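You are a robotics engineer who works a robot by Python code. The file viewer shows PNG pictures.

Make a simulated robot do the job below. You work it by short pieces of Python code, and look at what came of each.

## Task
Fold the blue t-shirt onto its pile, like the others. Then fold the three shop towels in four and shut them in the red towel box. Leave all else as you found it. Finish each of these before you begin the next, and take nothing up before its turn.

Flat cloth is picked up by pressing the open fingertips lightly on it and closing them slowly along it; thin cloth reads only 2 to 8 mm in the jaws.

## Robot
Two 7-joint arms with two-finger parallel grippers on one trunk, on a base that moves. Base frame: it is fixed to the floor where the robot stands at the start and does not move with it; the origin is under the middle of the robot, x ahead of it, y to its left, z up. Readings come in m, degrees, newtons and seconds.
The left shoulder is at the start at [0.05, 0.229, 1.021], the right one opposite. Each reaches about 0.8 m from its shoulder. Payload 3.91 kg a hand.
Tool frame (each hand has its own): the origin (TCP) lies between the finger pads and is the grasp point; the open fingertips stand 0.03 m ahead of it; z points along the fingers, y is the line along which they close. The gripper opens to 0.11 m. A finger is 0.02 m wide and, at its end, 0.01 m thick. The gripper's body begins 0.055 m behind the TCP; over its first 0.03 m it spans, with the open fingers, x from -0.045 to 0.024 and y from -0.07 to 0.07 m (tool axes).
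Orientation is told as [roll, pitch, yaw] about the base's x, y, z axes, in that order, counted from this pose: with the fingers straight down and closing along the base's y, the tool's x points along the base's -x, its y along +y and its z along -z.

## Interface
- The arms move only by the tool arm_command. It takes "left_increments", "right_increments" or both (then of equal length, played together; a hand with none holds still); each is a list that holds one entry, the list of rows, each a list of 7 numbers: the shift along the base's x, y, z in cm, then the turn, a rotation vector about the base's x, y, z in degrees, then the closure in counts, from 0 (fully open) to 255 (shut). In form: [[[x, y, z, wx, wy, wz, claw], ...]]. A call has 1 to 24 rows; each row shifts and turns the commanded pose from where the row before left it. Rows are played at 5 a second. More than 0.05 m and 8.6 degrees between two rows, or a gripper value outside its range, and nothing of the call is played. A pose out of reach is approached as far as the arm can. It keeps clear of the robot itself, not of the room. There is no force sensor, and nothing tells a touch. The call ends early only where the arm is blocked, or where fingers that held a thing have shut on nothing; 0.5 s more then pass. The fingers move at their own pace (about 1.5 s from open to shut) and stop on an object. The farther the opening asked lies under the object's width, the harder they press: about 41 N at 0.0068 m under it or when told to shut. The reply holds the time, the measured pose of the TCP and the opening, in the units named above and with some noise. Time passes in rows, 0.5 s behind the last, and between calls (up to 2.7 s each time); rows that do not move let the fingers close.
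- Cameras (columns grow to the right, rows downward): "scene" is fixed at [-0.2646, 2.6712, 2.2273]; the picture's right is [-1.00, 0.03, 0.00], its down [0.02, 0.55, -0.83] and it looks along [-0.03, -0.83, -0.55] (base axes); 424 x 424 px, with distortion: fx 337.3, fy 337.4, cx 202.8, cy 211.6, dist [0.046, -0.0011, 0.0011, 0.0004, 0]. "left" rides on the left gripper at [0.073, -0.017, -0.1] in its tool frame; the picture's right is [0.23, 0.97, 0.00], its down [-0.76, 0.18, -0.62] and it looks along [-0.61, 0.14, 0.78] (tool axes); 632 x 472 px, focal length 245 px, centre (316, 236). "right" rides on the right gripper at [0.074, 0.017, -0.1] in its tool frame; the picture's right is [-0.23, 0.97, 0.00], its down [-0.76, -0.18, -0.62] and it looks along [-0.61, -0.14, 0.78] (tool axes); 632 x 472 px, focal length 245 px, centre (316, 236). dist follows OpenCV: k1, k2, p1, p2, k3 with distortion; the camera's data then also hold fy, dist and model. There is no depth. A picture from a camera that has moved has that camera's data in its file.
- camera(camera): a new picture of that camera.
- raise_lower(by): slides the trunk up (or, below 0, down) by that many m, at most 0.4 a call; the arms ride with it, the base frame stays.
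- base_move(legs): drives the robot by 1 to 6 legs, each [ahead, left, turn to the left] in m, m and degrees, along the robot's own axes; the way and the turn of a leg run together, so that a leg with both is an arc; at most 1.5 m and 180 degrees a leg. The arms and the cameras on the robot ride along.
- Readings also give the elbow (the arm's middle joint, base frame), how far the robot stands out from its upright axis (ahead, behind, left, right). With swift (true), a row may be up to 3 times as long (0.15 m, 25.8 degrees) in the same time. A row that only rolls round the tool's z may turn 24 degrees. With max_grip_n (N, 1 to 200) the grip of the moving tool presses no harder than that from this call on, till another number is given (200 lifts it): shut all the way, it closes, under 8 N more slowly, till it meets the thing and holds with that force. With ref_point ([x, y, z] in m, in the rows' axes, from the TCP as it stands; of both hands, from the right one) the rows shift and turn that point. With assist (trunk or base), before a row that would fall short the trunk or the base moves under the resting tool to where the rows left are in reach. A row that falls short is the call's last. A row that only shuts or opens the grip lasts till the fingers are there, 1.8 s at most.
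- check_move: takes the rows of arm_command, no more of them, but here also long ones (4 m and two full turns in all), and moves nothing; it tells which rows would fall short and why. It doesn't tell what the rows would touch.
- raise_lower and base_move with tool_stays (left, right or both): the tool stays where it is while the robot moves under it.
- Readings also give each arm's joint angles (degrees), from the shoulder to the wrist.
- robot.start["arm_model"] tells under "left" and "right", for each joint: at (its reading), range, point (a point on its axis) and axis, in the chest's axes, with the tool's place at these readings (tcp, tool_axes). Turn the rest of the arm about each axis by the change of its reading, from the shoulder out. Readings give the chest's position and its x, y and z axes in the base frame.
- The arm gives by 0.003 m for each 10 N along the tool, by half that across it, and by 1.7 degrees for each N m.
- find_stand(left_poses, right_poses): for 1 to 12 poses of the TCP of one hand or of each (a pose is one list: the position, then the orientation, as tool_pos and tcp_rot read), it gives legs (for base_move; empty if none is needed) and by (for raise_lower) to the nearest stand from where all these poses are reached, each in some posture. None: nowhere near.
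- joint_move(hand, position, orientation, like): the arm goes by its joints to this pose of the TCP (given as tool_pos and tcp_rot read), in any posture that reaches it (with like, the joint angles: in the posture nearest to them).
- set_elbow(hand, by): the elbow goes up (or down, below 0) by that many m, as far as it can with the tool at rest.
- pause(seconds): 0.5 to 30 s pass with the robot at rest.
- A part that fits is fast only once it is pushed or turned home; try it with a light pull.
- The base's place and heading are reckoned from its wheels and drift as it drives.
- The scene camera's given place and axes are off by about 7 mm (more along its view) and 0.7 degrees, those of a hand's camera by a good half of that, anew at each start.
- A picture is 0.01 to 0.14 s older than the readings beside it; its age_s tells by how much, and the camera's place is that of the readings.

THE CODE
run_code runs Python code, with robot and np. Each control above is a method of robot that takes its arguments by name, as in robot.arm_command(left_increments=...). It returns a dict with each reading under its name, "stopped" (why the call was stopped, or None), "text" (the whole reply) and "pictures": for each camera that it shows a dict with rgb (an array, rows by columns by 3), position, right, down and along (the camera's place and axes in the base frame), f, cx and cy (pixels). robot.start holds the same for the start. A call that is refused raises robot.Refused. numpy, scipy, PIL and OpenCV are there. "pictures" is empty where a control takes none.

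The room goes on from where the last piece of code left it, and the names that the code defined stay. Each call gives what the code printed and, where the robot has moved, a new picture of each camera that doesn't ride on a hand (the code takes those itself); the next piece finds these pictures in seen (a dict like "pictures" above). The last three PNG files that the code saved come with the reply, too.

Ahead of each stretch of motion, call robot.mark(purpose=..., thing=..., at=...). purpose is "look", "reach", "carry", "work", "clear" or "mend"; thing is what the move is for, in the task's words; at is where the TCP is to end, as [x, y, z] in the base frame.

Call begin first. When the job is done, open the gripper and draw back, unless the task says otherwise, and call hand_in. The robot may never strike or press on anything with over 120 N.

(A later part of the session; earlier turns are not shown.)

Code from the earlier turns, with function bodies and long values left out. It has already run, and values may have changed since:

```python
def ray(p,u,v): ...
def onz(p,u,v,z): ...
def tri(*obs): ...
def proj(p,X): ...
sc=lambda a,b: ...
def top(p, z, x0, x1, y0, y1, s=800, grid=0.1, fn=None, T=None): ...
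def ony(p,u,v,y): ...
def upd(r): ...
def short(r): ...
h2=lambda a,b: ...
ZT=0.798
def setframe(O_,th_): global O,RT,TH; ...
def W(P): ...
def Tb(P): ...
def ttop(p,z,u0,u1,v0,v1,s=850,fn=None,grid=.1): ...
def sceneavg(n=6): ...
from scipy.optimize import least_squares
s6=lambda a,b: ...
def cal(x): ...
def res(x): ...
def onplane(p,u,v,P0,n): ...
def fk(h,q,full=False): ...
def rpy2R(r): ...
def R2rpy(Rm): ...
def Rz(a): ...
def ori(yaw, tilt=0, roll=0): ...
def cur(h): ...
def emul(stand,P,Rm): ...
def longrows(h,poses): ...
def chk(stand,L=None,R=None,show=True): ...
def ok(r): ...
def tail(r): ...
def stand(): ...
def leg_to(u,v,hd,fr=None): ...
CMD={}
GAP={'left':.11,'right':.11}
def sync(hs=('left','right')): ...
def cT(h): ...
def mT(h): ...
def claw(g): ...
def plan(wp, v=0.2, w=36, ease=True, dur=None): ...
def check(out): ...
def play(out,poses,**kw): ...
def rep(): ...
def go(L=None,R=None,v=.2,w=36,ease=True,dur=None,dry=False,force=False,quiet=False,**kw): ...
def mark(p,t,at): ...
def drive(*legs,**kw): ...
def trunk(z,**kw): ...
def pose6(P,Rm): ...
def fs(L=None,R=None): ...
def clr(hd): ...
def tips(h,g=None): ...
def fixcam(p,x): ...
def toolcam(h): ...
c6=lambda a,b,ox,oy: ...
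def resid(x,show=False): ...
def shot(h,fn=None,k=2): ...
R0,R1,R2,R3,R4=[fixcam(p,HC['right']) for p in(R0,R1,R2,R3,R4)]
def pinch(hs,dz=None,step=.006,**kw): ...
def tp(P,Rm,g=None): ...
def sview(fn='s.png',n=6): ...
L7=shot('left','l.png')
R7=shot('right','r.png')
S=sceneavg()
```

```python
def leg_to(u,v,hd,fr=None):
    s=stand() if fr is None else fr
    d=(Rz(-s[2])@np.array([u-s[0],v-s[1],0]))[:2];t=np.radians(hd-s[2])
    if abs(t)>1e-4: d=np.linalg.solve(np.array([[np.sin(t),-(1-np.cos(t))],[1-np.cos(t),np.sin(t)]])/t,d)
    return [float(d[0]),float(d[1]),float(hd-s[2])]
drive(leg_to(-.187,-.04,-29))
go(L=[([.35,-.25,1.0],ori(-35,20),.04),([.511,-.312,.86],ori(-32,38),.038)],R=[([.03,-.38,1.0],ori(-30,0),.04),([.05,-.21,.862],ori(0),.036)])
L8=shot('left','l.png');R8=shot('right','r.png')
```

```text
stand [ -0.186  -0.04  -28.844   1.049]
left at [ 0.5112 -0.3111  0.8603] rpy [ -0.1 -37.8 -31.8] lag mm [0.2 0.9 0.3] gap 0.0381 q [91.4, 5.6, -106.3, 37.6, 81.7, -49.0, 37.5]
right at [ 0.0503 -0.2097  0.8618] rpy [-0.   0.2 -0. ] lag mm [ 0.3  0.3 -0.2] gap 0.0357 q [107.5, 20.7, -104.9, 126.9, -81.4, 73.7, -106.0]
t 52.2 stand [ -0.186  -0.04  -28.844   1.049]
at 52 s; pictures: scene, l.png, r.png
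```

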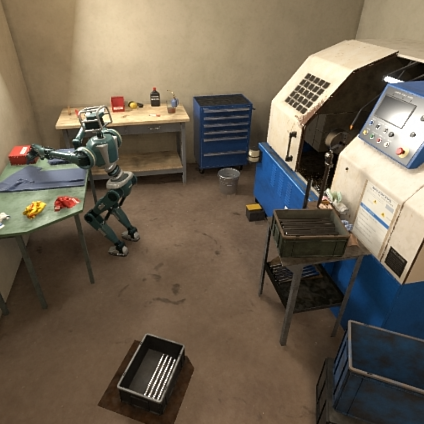

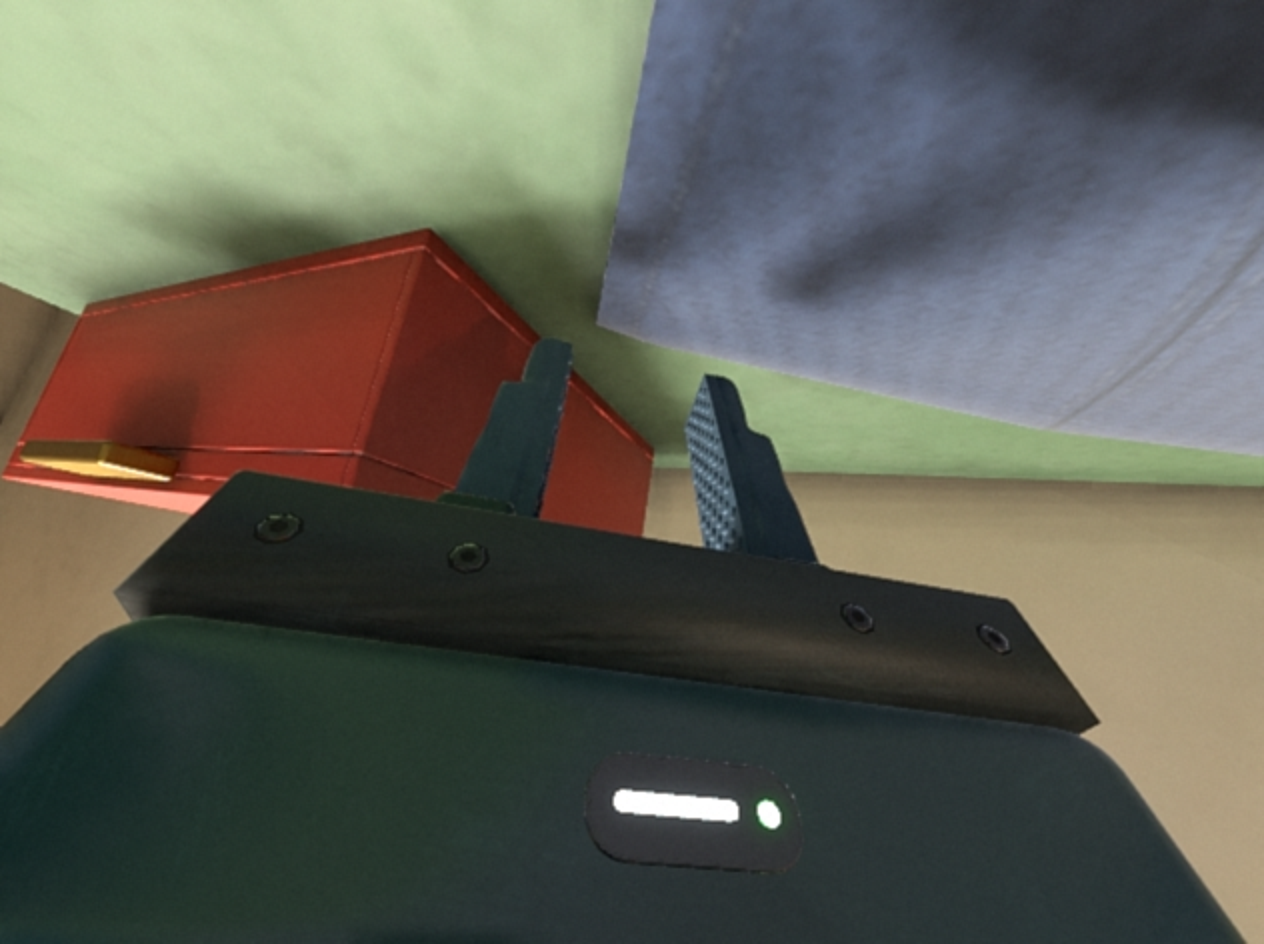

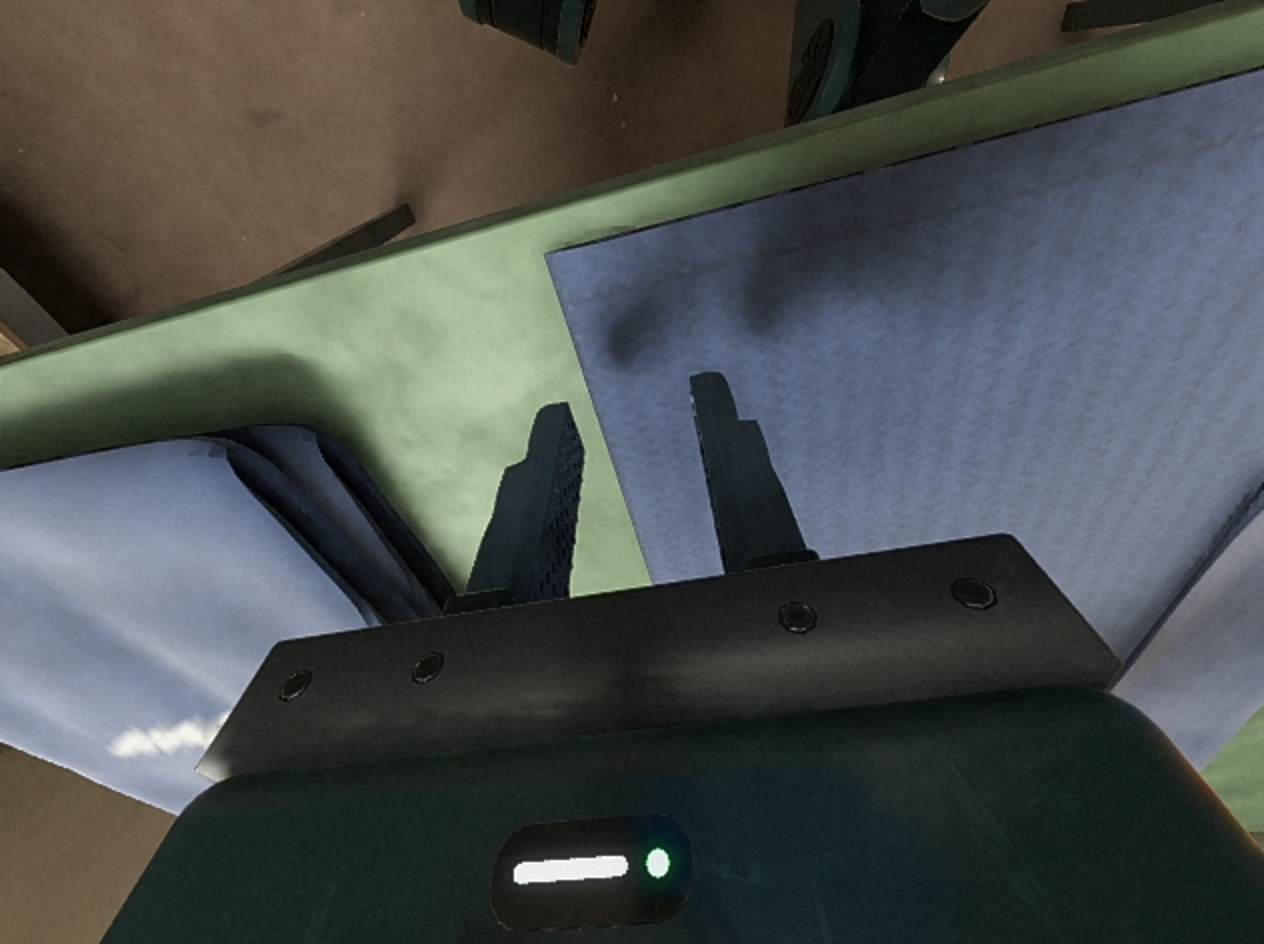

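```python
for z in(.798,.801):
    print('box',Tb(onz(L8,*h2(430,229),z)),'back',Tb(onz(L8,*h2(654,455),z)),'right',Tb(onz(L8,*h2(86,304),z)))
print('ref box',Tb(onz(R7,*h2(360,419),.798)),Tb(onz(R2,*h2(512,430),.798)),Tb(tri((R7,*h2(360,419)),(R2,*h2(512,430)),(R1,*h2(528,531)))[0]))
print('tip',Tb(onz(L8,*h2(597,323),.81)),Tb(onz(L8,*h2(597,323),.806)),'edge',Tb(onz(L8,*h2(655,0),.803)))
print('hem',Tb(onz(R8,*h2(545,256),.801)),Tb(onz(R8,*h2(652,580),.801)),'edge',Tb(onz(R8,*h2(0,367),ZT)),Tb(onz(R8,*h2(1264,2),ZT)))
```

```text
box [ 0.4923 -0.3806  0.798 ] back [ 0.704  -0.3799  0.798 ] right [ 0.4941 -0.5972  0.798 ]
box [ 0.4897 -0.3771  0.801 ] back [ 0.6951 -0.3764  0.801 ] right [ 0.4914 -0.5873  0.801 ]
ref box [ 0.4873 -0.3964  0.798 ] [ 0.4886 -0.3946  0.798 ] [ 0.4858 -0.3929  0.8023]
tip [ 0.5307 -0.3397  0.81  ] [ 0.5364 -0.3431  0.806 ] edge [ 0.454 -0.294  0.803]
hem [ 0.0071 -0.2276  0.801 ] [ 0.1655 -0.2265  0.801 ] edge [-0.0006 -0.4315  0.798 ] [-0.0081 -0.0404  0.798 ]
at 52 s; pictures: none, as the robot has not moved
```

```python
def reloc(obs):
    # obs: (base point, known u or None, known v or None)
    O0,T0=O.copy(),TH
    def f(x):
        r=[]
        for P,u,v in obs:
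            q=Rz(-(T0+x[2]))@(np.array(P)-O0-[x[0],x[1],0])
            if u is not None: r.append((q[0]-u)/.002)
            if v is not None: r.append((q[1]-v)/.002)
        return np.r_[r,x[0]/.03,x[1]/.03,x[2]/2]
    s=least_squares(f,np.zeros(3));setframe(O0+[s.x[0],s.x[1],0],T0+s.x[2]);print('reloc',s.x,(s.fun[:-3]*2).round(1))
BOXC=(.487,-.395)
reloc([(onz(L8,*h2(430,229),.798),*BOXC),(onz(R8,*h2(0,367),ZT),0,None),(onz(R8,*h2(1264,2),ZT),0,None),(onz(R8,*h2(545,256),.801),.012,-.233)])
tipR=Tb(onz(L8,*h2(597,323),.808));ed=Tb(onz(L8,*h2(655,0),.803));hem=Tb(onz(R8,*h2(545,256),.801));print(tipR,ed,hem)
d=(ed-tipR)[:2];d/=np.linalg.norm(d);n=np.array([d[1],-d[0]]);n*=np.sign(n[1]);c=tipR[:2]+.03*d+.024*n;print(c,n)
F=np.r_[c+.0106*d,.8305];N=np.array([hem[0]+.032,hem[1]+.022,.8305]);print(F,N)
go(L=[(F,ori(-32,38),.038)],R=[(N,ori(0),.036)],v=.05)
```

```text
reloc [-0.0089  0.0026  1.2895] [ 4.8 -0.9 -2.1 -0.9 -1.9  0.9]
[ 0.5339 -0.3577  0.808 ] [ 0.4554 -0.3085  0.803 ] [ 0.0101 -0.2321  0.801 ]
[ 0.5212 -0.3214] [0.5309 0.8474]
[ 0.5123 -0.3158  0.8305] [ 0.0421 -0.2101  0.8305]
left at [ 0.5125 -0.3155  0.8304] rpy [ -0.  -37.8 -32.2] lag mm [ 0.2  0.2 -0.1] gap 0.0381 q [89.2, 7.7, -107.5, 40.7, 78.5, -46.7, 41.7]
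right at [ 0.0425 -0.2101  0.8323] rpy [ 0.1  0.  -0. ] lag mm [ 0.3 -0.   1.8] gap 0.0357 q [104.3, 19.5, -108.1, 128.9, -87.4, 71.3, -103.3]
t 53.6 stand [ -0.179  -0.04  -30.134   1.049]
at 54 s; pictures: scene
```

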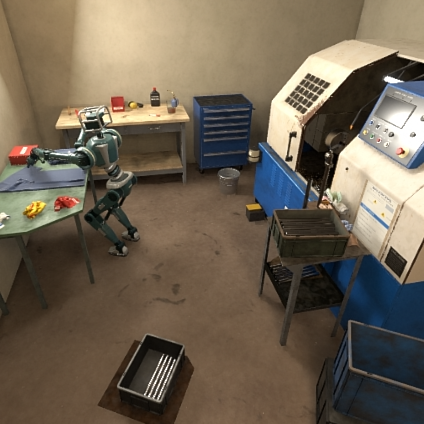

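```python
def lag(h): return (cur(h)[0]-CMD[h][0])[2]
def touch(hs,step=.0035,want=.0016,maxn=4):
    for i in range(maxn):
        wp={h:[(cT(h)[0]-[0,0,step if lag(h)<.0007 else .0015],None,None)] for h in hs if lag(h)<want}
        if not wp: break
        go(L=wp.get('left'),R=wp.get('right'),v=.03,quiet=True)
    print({h:(round(mT(h)[0][2],4),round(lag(h)*1000,1)) for h in hs})
def pinch2(sh,n=6,**kw):
    # sh: {hand: horizontal shift in the table frame made while closing}
    out={};poses={}
    for h,s in sh.items():
        s=RT@np.array(s,float);p,Rm=CMD[h];g0=GAP[h]
        gs=list(np.linspace(g0,.0135,n))[1:]+[0,0,0];fr=[0]+[(g0-max(g,.004))/(g0-.004) for g in gs]
        out[h]=[[*map(float,s*(fr[i+1]-fr[i])*100),0,0,0,claw(g)] for i,g in enumerate(gs)];poses[h]=[(p+s*fr[i+1],Rm,g) for i,g in enumerate(gs)]
    r=play(out,poses,**kw);rep();return r
touch(['left'])
mark('work','blue t-shirt',[.52,-.302,.828])
pinch2({'left':[*(n*.016),0],'right':[0,.015,-.0005]},n=5)
L8=shot('left','l.png');R8=shot('right','r.png')
```

```text
{'left': (np.float64(0.8284), np.float64(2.9))}
left at [ 0.5204 -0.3028  0.8285] rpy [ -0.4 -38.3 -31.9] lag mm [-0.3 -0.6  3. ] gap 0.0037 q [89.8, 9.8, -109.7, 42.5, 79.8, -44.8, 41.8]
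right at [ 0.0422 -0.1954  0.8324] rpy [0.1 0.  0.1] lag mm [ 0.1 -0.4  2.4] gap 0.0037 q [104.0, 16.6, -107.3, 128.3, -87.3, 71.3, -101.0]
t 57.5 stand [ -0.179  -0.04  -30.134   1.049]
at 58 s; pictures: scene, l.png, r.png
```

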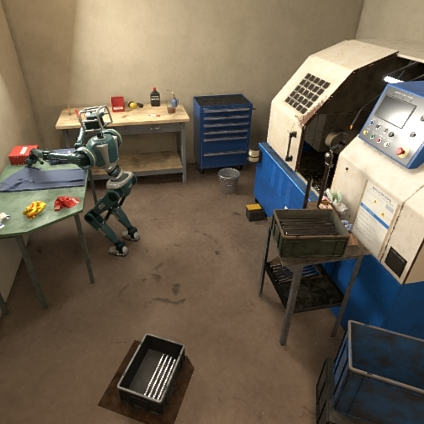

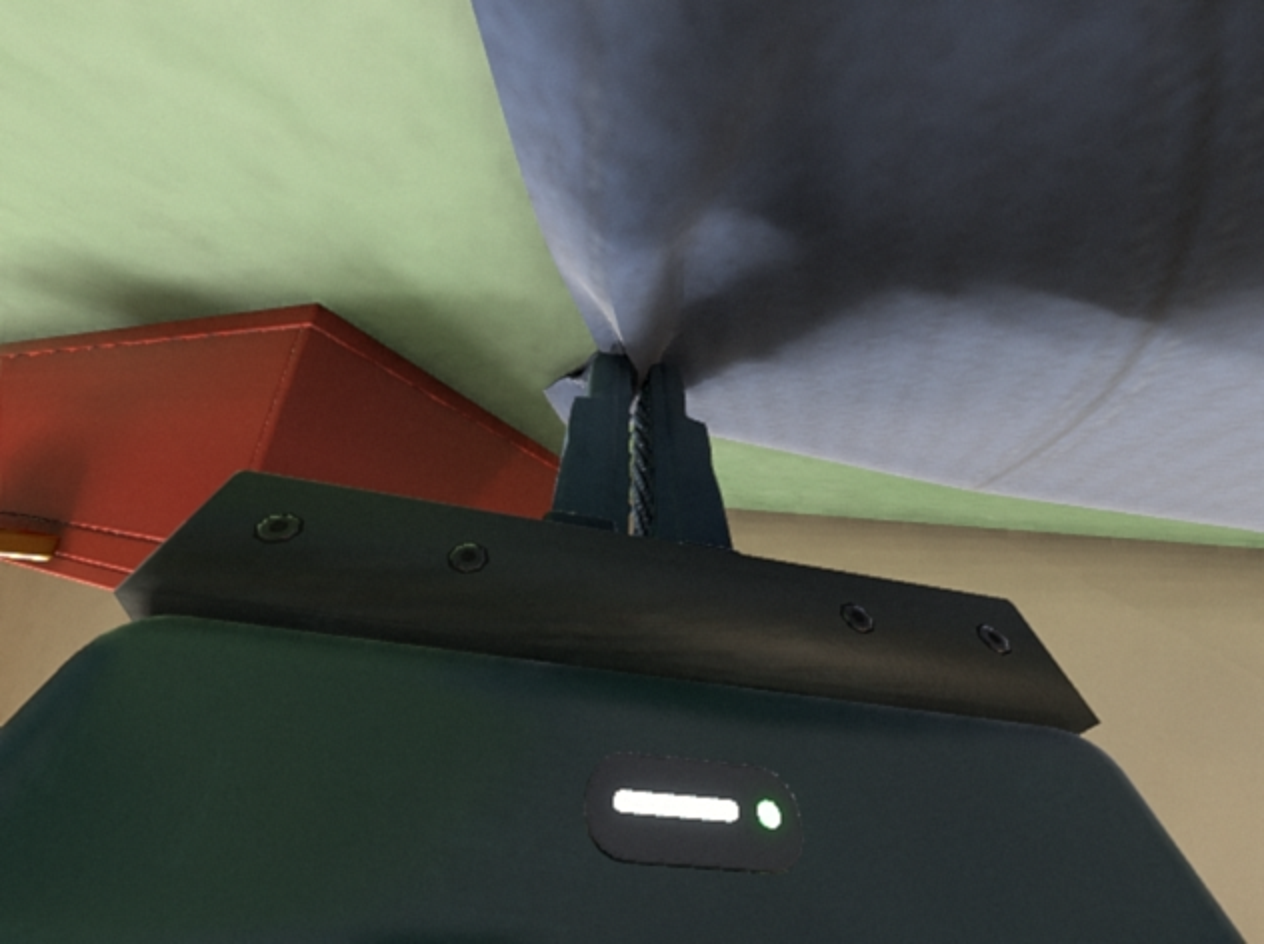

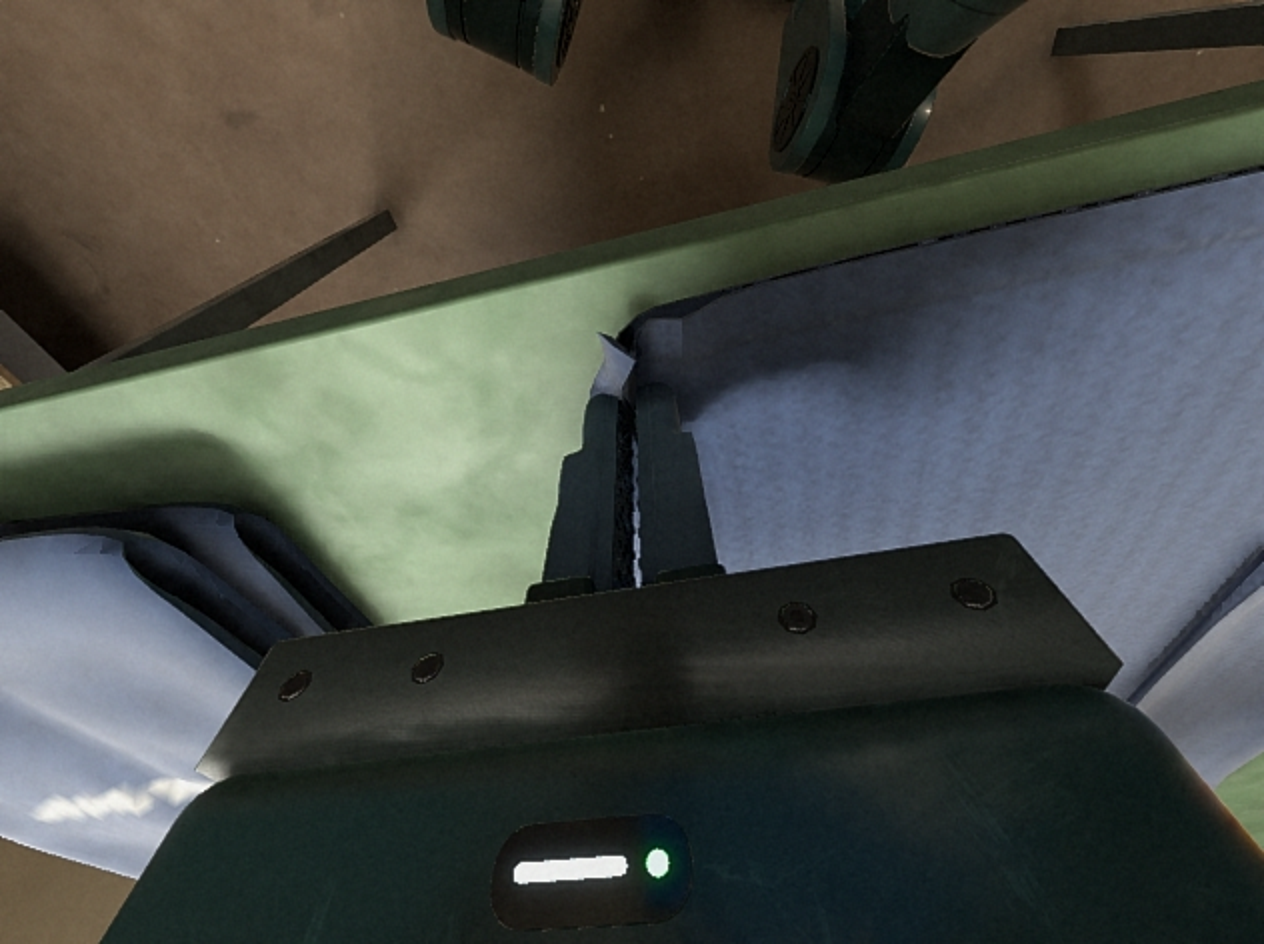

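```python
mark('work','blue t-shirt',[.53,.033,.85])
Rw=[tp([.043,-.178,.824],ori(0,-3)),tp([.044,-.135,.858],ori(0,-10)),tp([.045,-.10,.835],ori(0,-14)),tp([.045,-.077,.814],ori(0,-15))]
Lw=[tp([.536,-.255,.87],ori(-22,35)),tp([.537,-.135,.966],ori(0,28)),tp([.538,-.035,.895],ori(17,23)),tp([.539,.036,.826],ori(28,20))]
go(L=Lw,R=Rw,v=.15)
L9=shot('left','l.png');R9=shot('right','r.png')
S=sview()
```

```text
left at [0.5296 0.0317 0.854 ] rpy [ -0.1 -19.9  28. ] lag mm [-0.4  0.5 -0.2] gap 0.0037 q [104.2, 49.1, -116.9, 74.1, 83.3, -74.5, 84.4]
right at [ 0.0527 -0.077   0.8435] rpy [-0. 15. -0.] lag mm [-0.1 -0.   0.5] gap 0.0037 q [100.7, -7.6, -101.2, 106.0, -67.8, 77.7, -102.1]
t 61.3 stand [ -0.179  -0.04  -30.134   1.049]
at 62 s; pictures: scene, l.png, r.png, s.png
```

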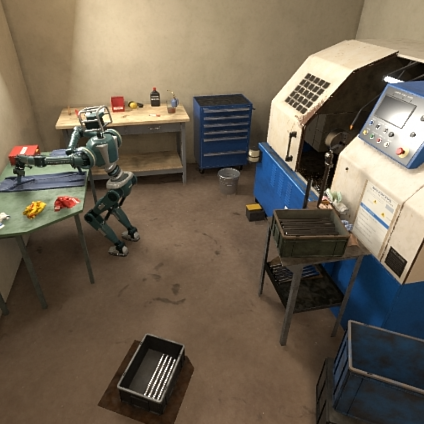

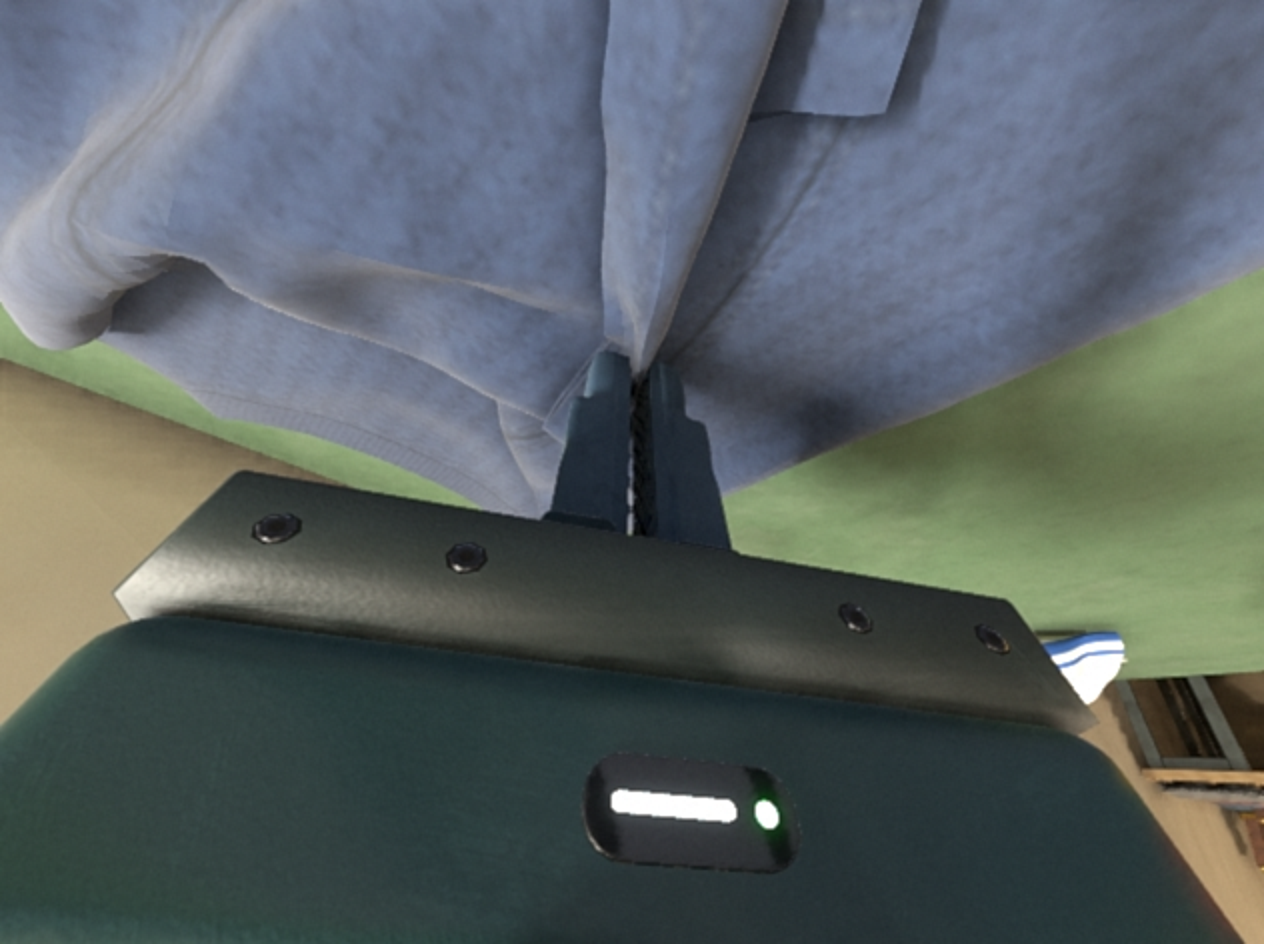

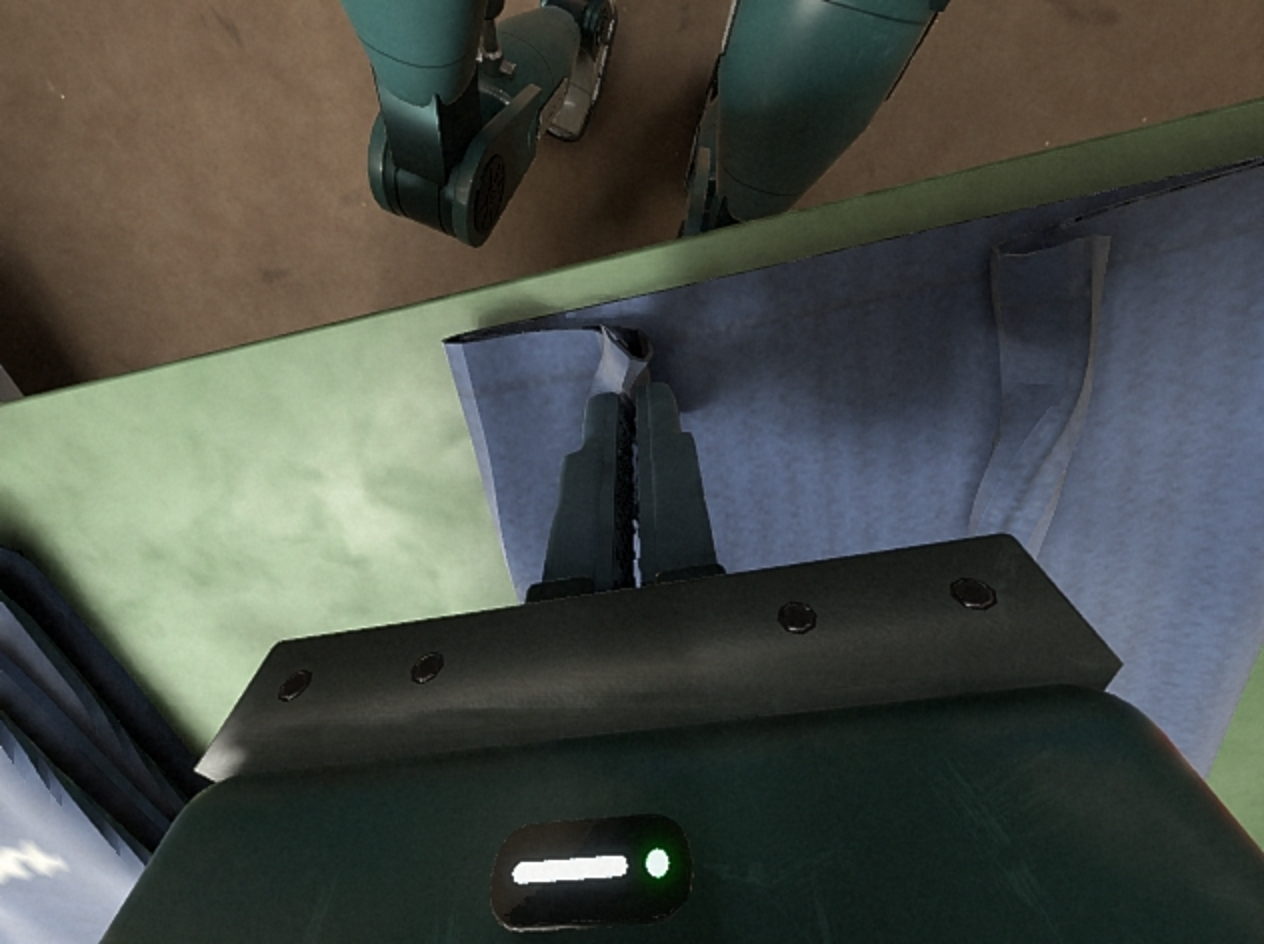

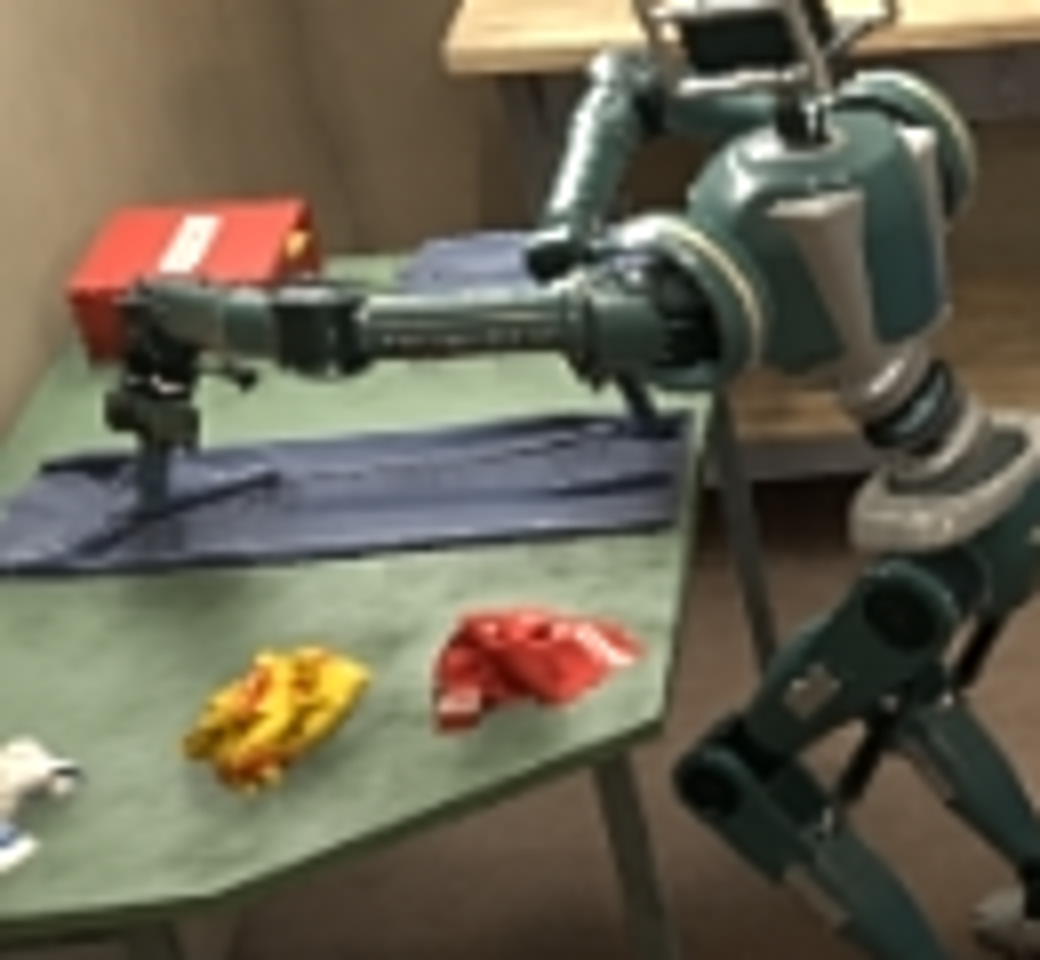

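```python
print(Tb(onz(R9,*h2(443,342),.805)),Tb(onz(R9,*h2(513,600),.805)),'left',Tb(onz(R9,*h2(1264,645),.805)),Tb(onz(R9,*h2(1210,775),.805)))
ttop(L9,.803,.4,.8,-.25,.25,s=2000,fn='l.png',grid=.05)
ttop(S,.803,-.05,.8,-.5,.5,s=1000,fn='s.png')
```

```text
[ 0.0126 -0.1314  0.805 ] [ 0.1125 -0.1414  0.805 ] left [0.1839 0.134  0.805 ] [0.2577 0.1315 0.805 ]
at 62 s; pictures: l.png, s.png
```

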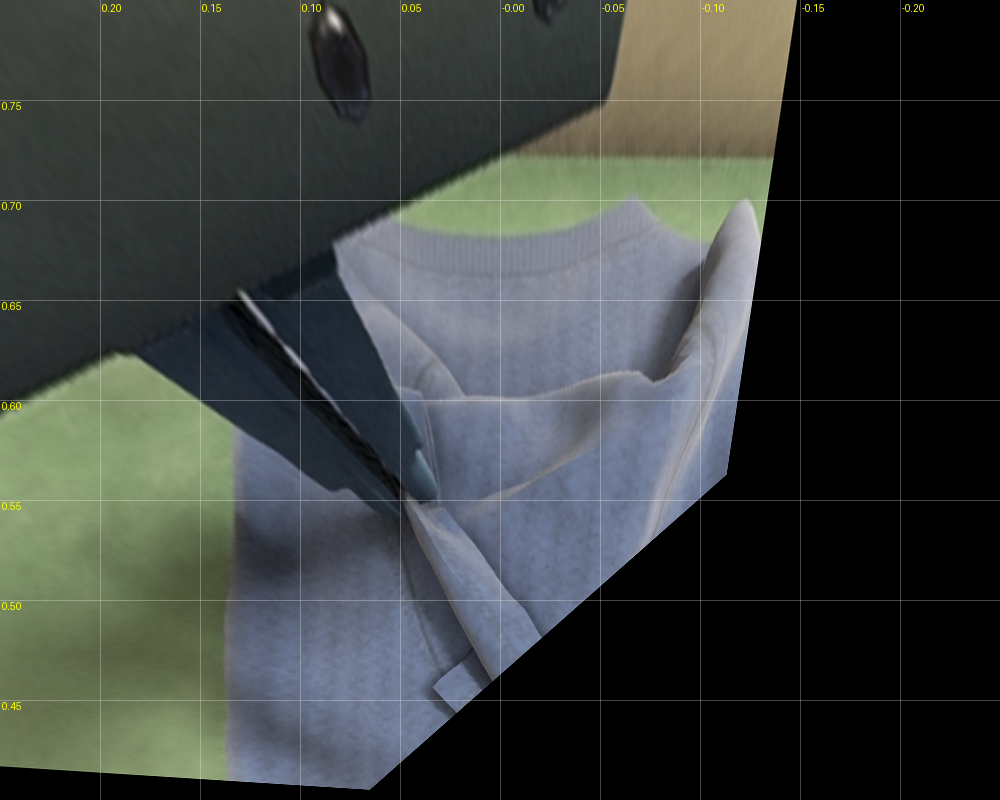

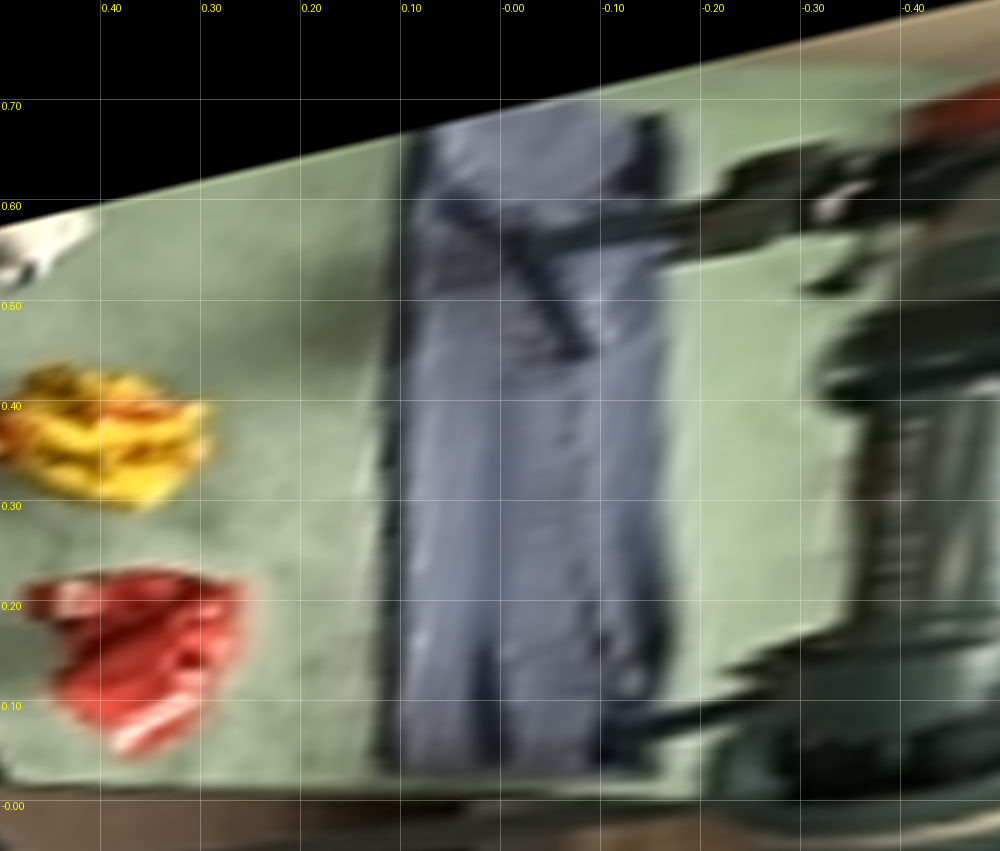

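```python
OS=np.array([0.66891013,0.02790864,0]);THS=10.248171394691093
def stop_(S,z=.803,u0=-.05,u1=.8,v0=-.7,v1=.7,s=900,fn='s.png'):
    return top(S,z,u0,u1,v0,v1,s=s,fn=fn,T=lambda P:P@Rz(THS).T+OS)
mark('work','blue t-shirt',[.53,.058,.85])
go(L=[tp([.541,.062,.823],ori(28,20))],R=[tp([.043,-.053,.814],ori(0,-17))],v=.06,quiet=True)
mark('clear','blue t-shirt',[.42,.14,1.05])
go(R=[tp([.043,-.052,.813],ori(0,-18),.03),tp([.047,-.03,.816],ori(0,-21),.04),tp([.10,-.04,.90],ori(0,-15),.045),([.17,-.14,1.04],ori(0,0),.045)],
   L=[tp([.541,.063,.822],ori(28,20),.03),tp([.538,.085,.826],ori(28,20),.04),tp([.50,.11,.90],ori(20,15),.045),([.42,.14,1.05],ori(10,10),.045)],v=[.05,.06,.18,.2],dur=[.7,0,0,0])
L10=shot('left','l.png');R10=shot('right','r.png')
S=sceneavg();stop_(S)
```

```text
left at [0.4191 0.1393 1.0502] rpy [  0.1 -10.1   9.8] lag mm [-0.9 -0.7  0.2] gap 0.0462 q [133.5, 72.0, -109.4, 93.2, 95.2, -106.4, 58.5]
right at [ 0.1697 -0.1404  1.0412] rpy [-0.1 -0.   0.3] lag mm [-0.3 -0.4  1.2] gap 0.0445 q [115.7, -0.2, -84.1, 85.8, -64.6, 97.1, -121.5]
t 66.6 stand [ -0.179  -0.04  -30.134   1.05 ]
at 67 s; pictures: scene, l.png, r.png, s.png
```

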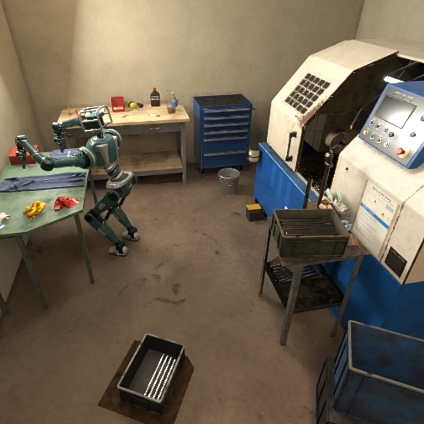

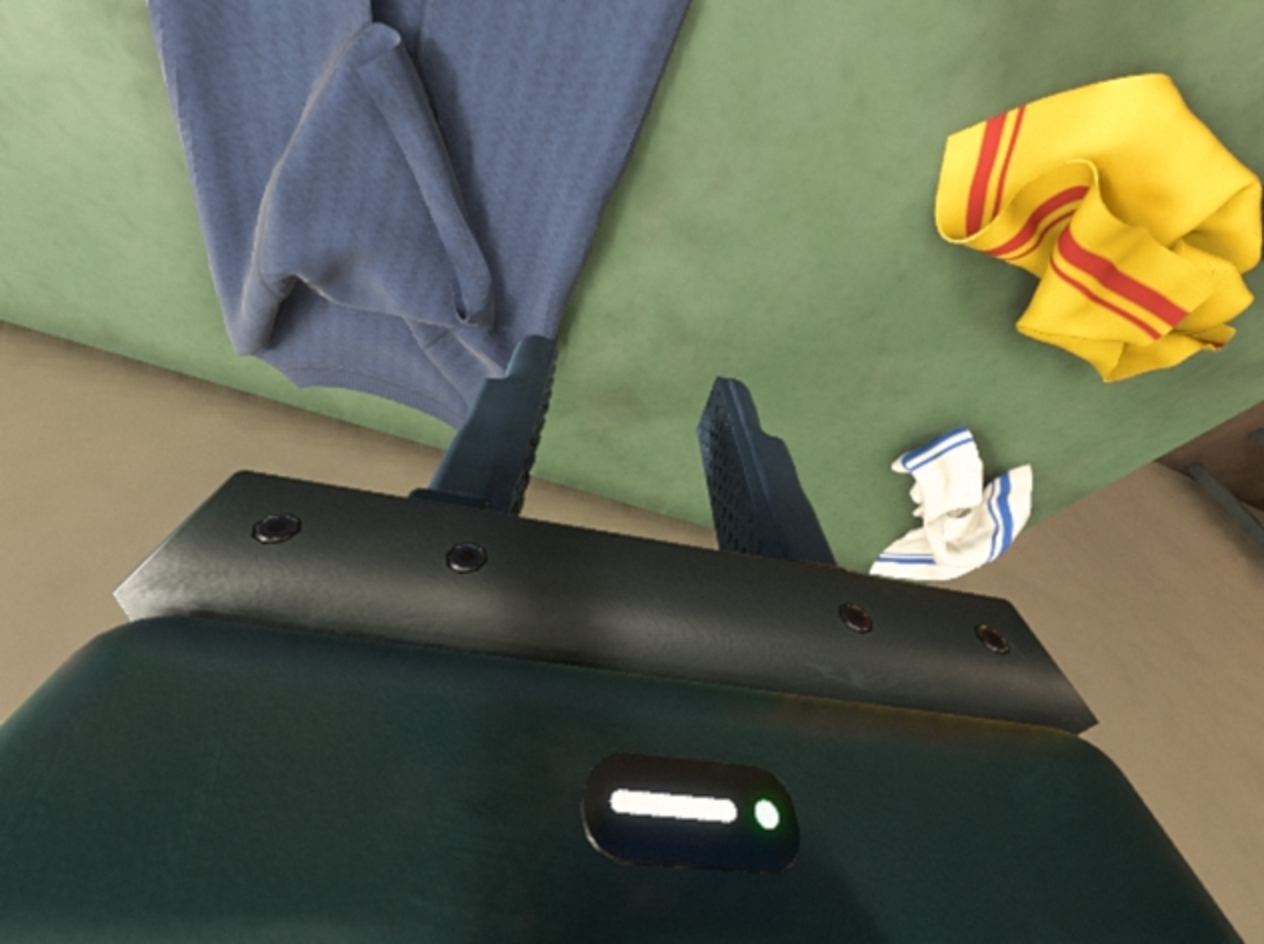

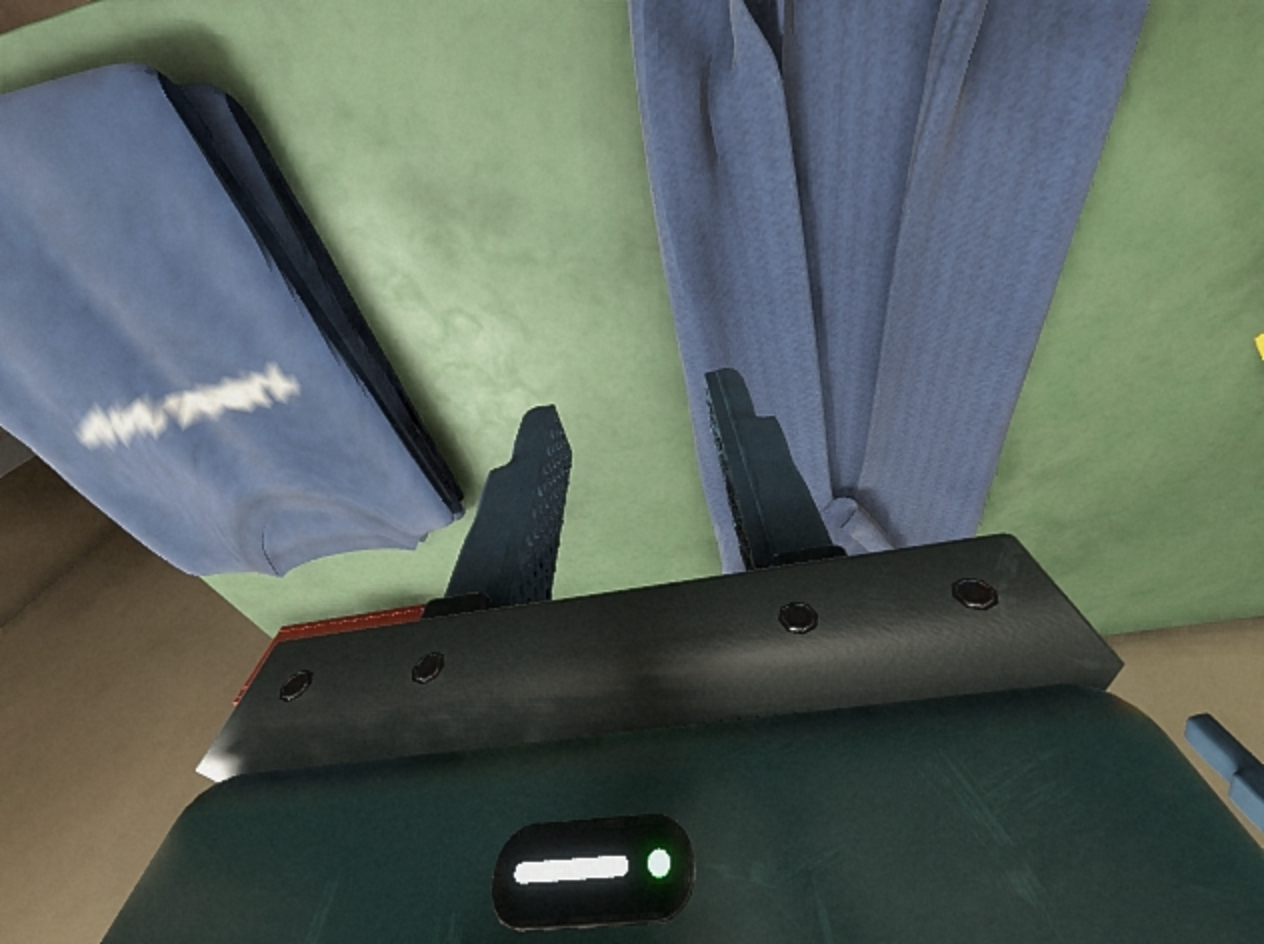

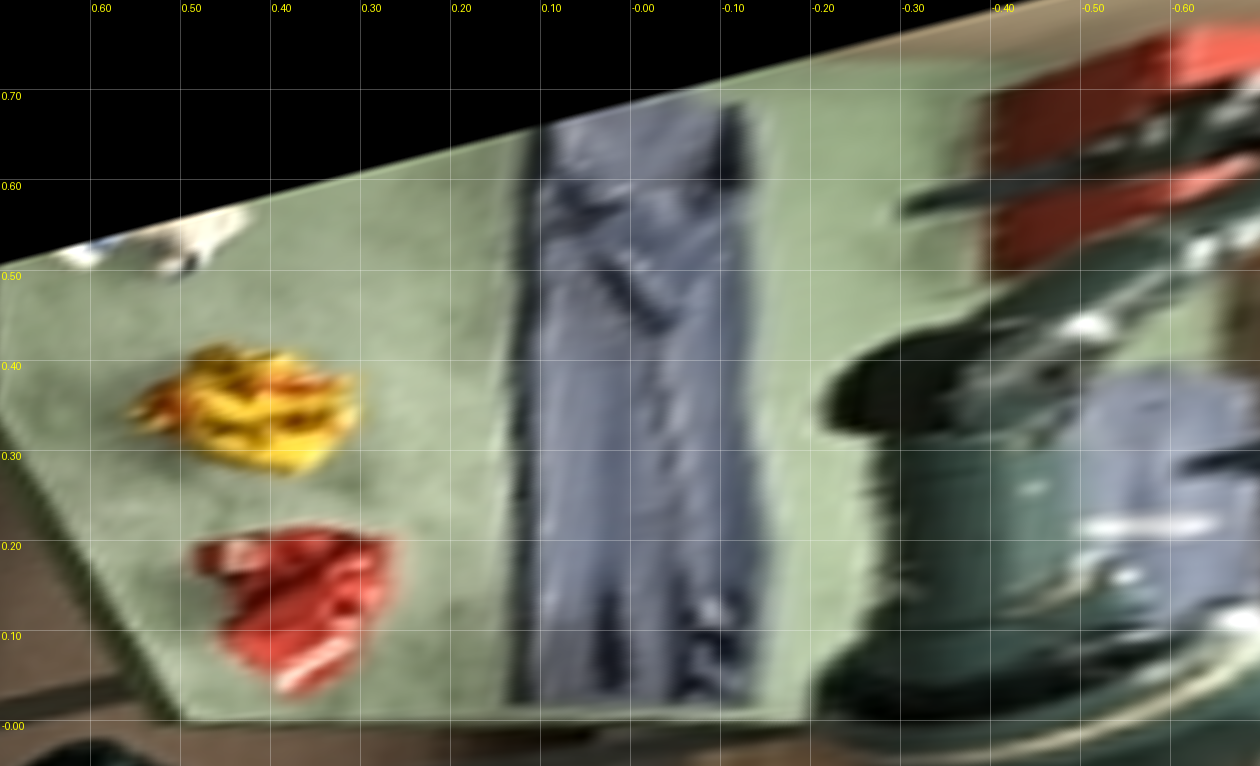

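```python
ttop(L10,.803,.3,.8,-.25,.8,s=1300,fn='r2.png',grid=.05)
mark('reach','blue t-shirt',[.028,.107,.875])
drive(leg_to(-.25,0,0))
go(L=[([.08,.2,.98],ori(8,0),.04),([.03,.11,.88],ori(0),.038)],R=[([.07,-.05,.98],ori(8,0),.04),([.03,-.105,.88],ori(0),.038)])
L11=shot('left','l.png');R11=shot('right','r.png')
```

```text
stand [-0.25  -0.002 -0.165  1.05 ]
left at [0.0289 0.1106 0.88  ] rpy [0.  0.3 0.1] lag mm [-1.1  0.6  0. ] gap 0.0371 q [115.4, 37.1, -109.7, 137.5, 101.6, -73.0, 95.3]
right at [ 0.0294 -0.1044  0.88  ] rpy [0.2 0.  0.1] lag mm [-0.6  0.6  0. ] gap 0.0384 q [105.7, 37.0, -100.1, 136.6, -81.7, 80.4, -82.4]
t 71.4 stand [-0.25  -0.001 -0.147  1.05 ]
at 71 s; pictures: scene, r2.png, l.png, r.png
```

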